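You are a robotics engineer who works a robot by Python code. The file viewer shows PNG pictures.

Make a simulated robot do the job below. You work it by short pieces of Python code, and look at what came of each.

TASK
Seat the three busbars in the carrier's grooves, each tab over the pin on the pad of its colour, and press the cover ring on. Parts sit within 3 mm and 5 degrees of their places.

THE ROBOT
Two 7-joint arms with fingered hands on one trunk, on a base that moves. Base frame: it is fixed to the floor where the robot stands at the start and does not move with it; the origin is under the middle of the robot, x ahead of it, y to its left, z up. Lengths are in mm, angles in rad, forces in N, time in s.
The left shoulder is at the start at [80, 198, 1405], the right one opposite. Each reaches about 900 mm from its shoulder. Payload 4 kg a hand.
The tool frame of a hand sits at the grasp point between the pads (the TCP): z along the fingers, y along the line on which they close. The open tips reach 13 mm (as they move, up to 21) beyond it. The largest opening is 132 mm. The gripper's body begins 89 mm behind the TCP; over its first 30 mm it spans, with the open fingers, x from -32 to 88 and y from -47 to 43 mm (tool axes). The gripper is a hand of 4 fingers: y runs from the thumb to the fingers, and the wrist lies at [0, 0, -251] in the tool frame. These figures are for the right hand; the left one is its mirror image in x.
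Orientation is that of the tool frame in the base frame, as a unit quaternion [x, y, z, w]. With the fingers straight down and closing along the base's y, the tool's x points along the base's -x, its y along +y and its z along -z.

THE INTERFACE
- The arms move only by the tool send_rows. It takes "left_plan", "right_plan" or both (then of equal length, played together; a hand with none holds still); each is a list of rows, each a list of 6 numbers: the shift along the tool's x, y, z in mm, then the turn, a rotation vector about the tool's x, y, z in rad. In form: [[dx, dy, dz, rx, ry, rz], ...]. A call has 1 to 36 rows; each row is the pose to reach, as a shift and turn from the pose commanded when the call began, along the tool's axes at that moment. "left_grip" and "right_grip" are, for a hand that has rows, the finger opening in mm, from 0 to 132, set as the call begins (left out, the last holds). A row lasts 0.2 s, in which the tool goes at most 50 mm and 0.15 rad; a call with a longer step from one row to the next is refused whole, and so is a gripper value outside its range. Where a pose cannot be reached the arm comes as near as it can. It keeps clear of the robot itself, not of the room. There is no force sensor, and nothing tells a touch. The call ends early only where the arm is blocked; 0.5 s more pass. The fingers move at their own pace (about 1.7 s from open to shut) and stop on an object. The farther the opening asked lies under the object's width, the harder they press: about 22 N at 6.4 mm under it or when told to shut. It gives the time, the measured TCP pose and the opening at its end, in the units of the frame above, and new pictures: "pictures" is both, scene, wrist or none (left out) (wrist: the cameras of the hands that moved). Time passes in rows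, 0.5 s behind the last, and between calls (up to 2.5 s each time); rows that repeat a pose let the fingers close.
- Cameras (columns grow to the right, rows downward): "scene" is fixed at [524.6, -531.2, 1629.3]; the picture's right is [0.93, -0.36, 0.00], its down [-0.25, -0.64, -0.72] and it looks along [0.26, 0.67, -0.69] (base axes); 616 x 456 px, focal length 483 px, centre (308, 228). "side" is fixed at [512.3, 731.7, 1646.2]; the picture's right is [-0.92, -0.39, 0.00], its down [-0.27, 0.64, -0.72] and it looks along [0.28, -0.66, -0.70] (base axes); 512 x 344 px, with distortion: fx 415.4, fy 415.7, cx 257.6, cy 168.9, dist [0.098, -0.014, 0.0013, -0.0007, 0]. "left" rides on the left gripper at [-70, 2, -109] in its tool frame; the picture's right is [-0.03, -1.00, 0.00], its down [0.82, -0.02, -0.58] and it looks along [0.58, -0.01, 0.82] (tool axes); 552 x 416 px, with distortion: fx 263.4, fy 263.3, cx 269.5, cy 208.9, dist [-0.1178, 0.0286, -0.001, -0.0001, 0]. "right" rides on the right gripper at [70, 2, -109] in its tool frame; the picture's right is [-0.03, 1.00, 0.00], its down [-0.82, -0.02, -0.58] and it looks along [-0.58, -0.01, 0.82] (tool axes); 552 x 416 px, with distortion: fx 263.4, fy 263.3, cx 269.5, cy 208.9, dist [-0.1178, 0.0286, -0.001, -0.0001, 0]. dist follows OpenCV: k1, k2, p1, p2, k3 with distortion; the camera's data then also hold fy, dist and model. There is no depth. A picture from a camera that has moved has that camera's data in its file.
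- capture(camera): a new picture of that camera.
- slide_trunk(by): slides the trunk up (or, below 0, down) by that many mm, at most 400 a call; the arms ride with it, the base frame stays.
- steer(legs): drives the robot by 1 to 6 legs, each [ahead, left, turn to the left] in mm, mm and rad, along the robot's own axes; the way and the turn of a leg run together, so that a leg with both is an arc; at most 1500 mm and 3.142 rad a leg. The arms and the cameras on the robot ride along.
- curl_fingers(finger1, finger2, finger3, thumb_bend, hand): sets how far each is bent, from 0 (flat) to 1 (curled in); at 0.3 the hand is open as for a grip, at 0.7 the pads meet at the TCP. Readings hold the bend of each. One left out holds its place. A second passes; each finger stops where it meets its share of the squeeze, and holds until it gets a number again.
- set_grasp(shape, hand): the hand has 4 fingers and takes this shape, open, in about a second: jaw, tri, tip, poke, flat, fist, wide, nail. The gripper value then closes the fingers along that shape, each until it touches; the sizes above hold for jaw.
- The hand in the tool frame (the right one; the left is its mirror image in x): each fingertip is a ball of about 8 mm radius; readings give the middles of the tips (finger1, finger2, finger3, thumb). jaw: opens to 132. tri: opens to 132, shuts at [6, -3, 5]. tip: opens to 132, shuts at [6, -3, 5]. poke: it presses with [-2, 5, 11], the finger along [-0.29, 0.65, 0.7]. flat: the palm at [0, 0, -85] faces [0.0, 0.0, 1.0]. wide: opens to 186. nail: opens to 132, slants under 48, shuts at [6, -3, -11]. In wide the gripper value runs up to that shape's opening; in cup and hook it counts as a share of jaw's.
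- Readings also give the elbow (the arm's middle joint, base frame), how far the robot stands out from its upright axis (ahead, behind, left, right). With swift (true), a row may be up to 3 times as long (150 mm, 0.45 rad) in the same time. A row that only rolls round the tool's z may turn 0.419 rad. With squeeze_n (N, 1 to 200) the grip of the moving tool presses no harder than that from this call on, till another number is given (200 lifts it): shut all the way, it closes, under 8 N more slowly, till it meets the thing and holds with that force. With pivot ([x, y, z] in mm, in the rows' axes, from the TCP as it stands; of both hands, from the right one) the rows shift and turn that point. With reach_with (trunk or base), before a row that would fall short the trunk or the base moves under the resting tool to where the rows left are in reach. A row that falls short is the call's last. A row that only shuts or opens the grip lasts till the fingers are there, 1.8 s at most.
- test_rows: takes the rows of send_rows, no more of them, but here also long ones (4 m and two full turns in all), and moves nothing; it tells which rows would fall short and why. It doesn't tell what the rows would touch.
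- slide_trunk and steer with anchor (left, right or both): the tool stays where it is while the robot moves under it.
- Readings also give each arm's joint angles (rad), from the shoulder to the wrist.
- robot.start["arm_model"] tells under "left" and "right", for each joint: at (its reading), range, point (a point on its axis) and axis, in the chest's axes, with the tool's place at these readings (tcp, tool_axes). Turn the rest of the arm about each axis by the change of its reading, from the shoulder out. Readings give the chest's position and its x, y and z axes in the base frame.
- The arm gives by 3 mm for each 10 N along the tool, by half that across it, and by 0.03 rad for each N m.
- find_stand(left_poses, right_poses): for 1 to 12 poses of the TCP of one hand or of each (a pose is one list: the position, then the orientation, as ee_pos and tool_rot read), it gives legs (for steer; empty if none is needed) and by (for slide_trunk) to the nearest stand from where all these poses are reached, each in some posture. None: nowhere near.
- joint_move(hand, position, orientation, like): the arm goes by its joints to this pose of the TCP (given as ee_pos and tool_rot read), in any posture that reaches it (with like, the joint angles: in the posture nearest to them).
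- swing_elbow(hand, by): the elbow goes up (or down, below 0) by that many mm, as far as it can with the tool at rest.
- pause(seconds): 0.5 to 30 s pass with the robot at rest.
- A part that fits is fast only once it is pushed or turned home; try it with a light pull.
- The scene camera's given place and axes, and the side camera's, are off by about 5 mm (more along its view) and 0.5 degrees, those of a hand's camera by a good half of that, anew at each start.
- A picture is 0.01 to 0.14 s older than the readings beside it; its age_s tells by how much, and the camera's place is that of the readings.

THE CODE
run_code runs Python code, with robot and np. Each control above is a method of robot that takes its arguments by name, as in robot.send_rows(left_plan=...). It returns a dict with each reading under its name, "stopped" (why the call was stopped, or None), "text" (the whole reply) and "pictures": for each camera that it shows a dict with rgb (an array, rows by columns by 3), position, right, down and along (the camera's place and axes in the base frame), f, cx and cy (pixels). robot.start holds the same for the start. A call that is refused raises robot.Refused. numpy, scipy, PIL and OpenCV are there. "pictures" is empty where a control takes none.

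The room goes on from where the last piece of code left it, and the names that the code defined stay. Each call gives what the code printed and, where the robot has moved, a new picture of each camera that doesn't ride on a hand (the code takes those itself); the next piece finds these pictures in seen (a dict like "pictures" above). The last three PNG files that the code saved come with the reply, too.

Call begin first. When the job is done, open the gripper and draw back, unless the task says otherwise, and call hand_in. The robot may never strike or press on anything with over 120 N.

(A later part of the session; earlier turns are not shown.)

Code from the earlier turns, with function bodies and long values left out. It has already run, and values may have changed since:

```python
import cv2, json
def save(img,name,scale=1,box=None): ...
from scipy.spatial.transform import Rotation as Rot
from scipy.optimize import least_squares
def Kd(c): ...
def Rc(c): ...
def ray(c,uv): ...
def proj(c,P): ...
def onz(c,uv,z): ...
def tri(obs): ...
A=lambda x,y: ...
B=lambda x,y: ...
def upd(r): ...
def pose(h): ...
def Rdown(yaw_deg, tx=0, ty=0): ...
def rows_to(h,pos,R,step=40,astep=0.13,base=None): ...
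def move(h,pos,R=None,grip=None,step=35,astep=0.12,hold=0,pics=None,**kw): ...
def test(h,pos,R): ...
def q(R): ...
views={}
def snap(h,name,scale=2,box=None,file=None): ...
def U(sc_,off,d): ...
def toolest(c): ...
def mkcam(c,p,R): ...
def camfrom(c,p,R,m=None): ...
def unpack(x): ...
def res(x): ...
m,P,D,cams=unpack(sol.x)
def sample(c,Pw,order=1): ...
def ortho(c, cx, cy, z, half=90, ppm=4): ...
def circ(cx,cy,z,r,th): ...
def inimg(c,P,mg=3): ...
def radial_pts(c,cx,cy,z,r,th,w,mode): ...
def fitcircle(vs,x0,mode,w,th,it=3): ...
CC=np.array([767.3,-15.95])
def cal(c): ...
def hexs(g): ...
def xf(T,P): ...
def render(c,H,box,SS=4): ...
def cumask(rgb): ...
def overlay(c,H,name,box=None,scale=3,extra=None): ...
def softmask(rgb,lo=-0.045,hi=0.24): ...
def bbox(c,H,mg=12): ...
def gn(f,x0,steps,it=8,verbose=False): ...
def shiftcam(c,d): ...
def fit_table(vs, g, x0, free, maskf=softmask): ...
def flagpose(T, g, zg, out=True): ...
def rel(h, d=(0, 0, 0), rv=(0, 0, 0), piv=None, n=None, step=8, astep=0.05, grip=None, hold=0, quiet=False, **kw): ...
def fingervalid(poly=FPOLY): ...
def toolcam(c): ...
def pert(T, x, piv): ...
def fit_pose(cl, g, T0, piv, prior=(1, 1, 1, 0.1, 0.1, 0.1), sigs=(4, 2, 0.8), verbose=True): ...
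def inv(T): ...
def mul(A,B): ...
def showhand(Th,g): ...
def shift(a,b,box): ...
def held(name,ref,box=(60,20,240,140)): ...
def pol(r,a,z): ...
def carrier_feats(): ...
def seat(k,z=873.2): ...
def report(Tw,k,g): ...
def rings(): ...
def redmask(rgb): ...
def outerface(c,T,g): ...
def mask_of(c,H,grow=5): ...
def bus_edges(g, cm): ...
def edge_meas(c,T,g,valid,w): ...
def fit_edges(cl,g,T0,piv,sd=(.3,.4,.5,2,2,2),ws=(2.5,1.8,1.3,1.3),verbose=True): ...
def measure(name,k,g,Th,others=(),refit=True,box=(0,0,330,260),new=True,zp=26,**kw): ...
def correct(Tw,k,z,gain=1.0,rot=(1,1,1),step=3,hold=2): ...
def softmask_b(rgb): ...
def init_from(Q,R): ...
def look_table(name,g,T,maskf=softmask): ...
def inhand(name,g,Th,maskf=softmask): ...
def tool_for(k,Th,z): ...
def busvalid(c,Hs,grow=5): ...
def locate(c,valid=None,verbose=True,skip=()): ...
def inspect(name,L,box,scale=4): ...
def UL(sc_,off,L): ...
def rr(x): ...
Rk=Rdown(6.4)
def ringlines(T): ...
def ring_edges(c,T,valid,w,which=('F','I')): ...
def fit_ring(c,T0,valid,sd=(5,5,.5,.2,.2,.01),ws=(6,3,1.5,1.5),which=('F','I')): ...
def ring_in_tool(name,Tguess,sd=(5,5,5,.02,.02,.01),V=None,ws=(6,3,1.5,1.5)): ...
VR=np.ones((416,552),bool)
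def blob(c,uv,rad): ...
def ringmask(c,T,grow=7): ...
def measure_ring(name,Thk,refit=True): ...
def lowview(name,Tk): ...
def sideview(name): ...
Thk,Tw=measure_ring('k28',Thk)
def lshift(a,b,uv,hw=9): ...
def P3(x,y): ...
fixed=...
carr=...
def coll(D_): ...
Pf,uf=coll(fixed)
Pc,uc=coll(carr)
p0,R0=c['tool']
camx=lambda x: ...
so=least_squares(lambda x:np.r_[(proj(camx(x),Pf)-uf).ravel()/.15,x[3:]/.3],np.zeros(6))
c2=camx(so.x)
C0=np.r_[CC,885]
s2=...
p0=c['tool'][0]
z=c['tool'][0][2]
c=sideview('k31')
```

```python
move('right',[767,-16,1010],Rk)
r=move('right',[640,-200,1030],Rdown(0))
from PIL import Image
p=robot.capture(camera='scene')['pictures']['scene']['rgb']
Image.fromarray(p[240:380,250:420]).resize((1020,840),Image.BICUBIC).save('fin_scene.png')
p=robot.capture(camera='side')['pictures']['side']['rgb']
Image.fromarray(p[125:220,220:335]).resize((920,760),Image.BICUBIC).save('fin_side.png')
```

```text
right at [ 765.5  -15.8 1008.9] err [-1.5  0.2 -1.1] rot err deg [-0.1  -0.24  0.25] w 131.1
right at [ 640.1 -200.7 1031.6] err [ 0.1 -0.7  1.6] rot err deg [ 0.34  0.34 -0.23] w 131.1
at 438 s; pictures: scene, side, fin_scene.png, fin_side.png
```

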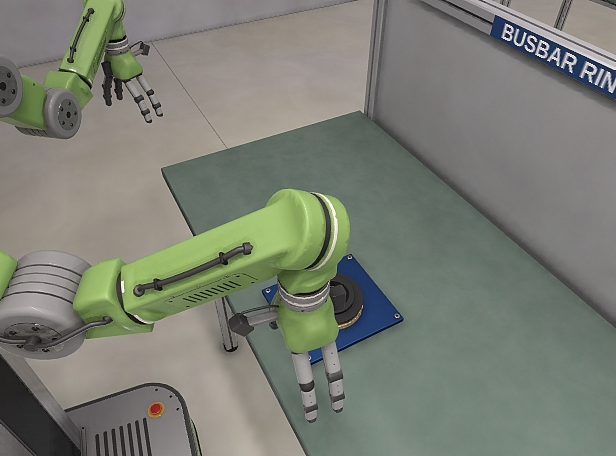

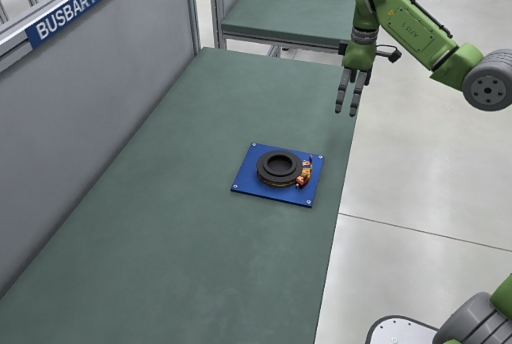

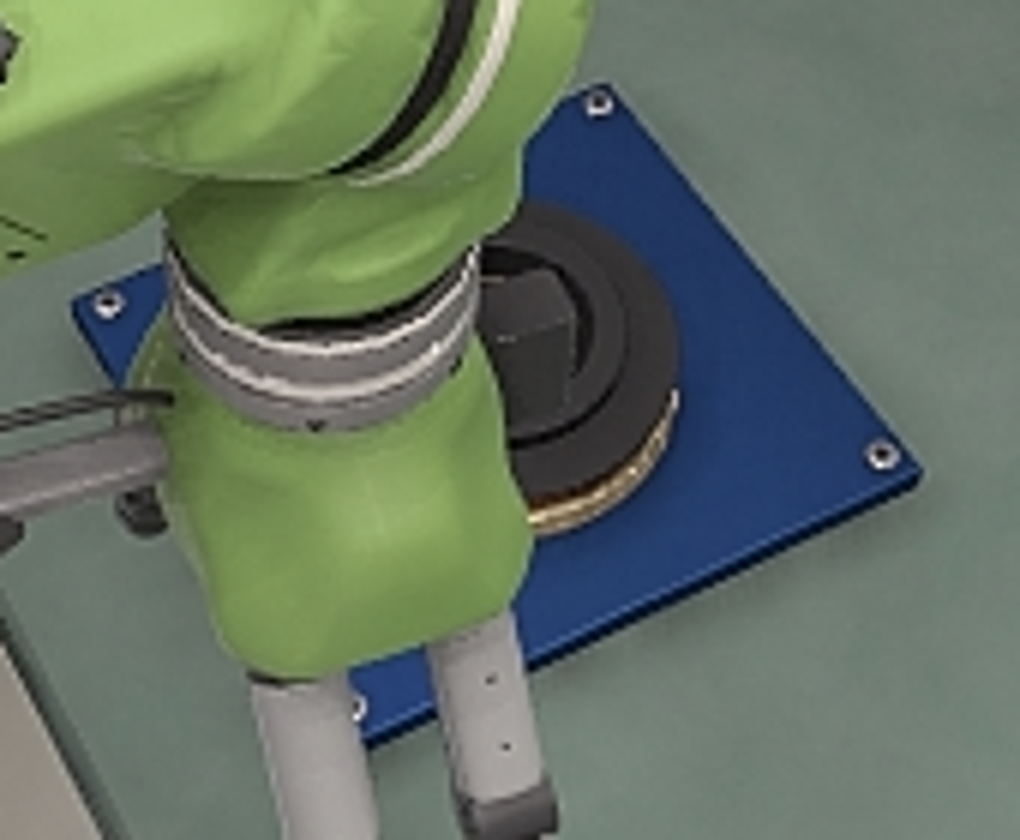

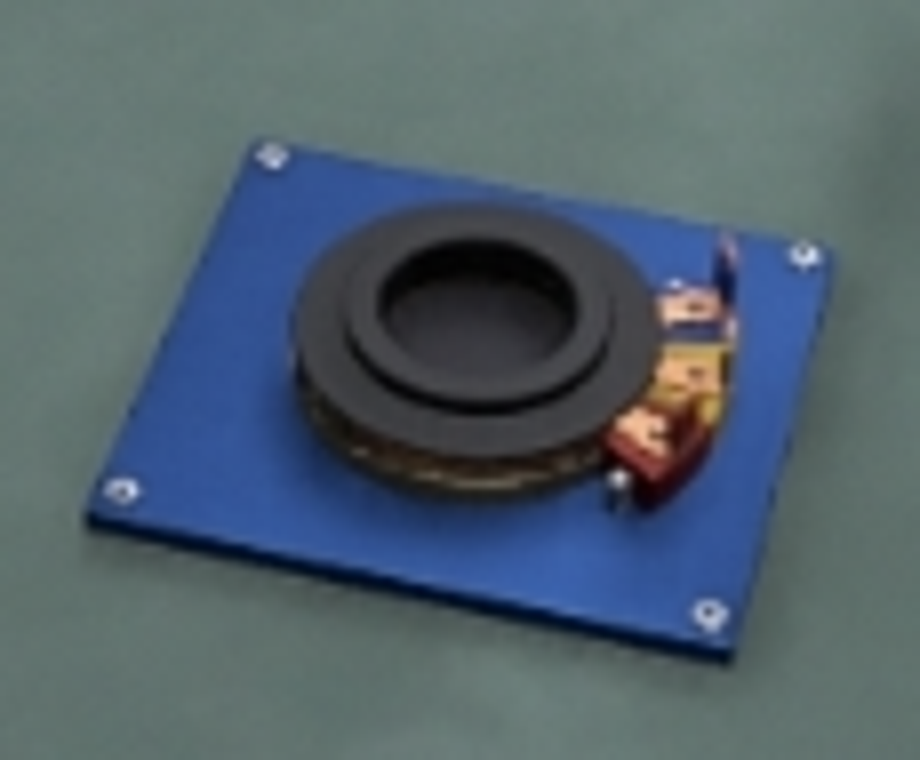

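Request:
hand_in()

```text
Handed in.
```

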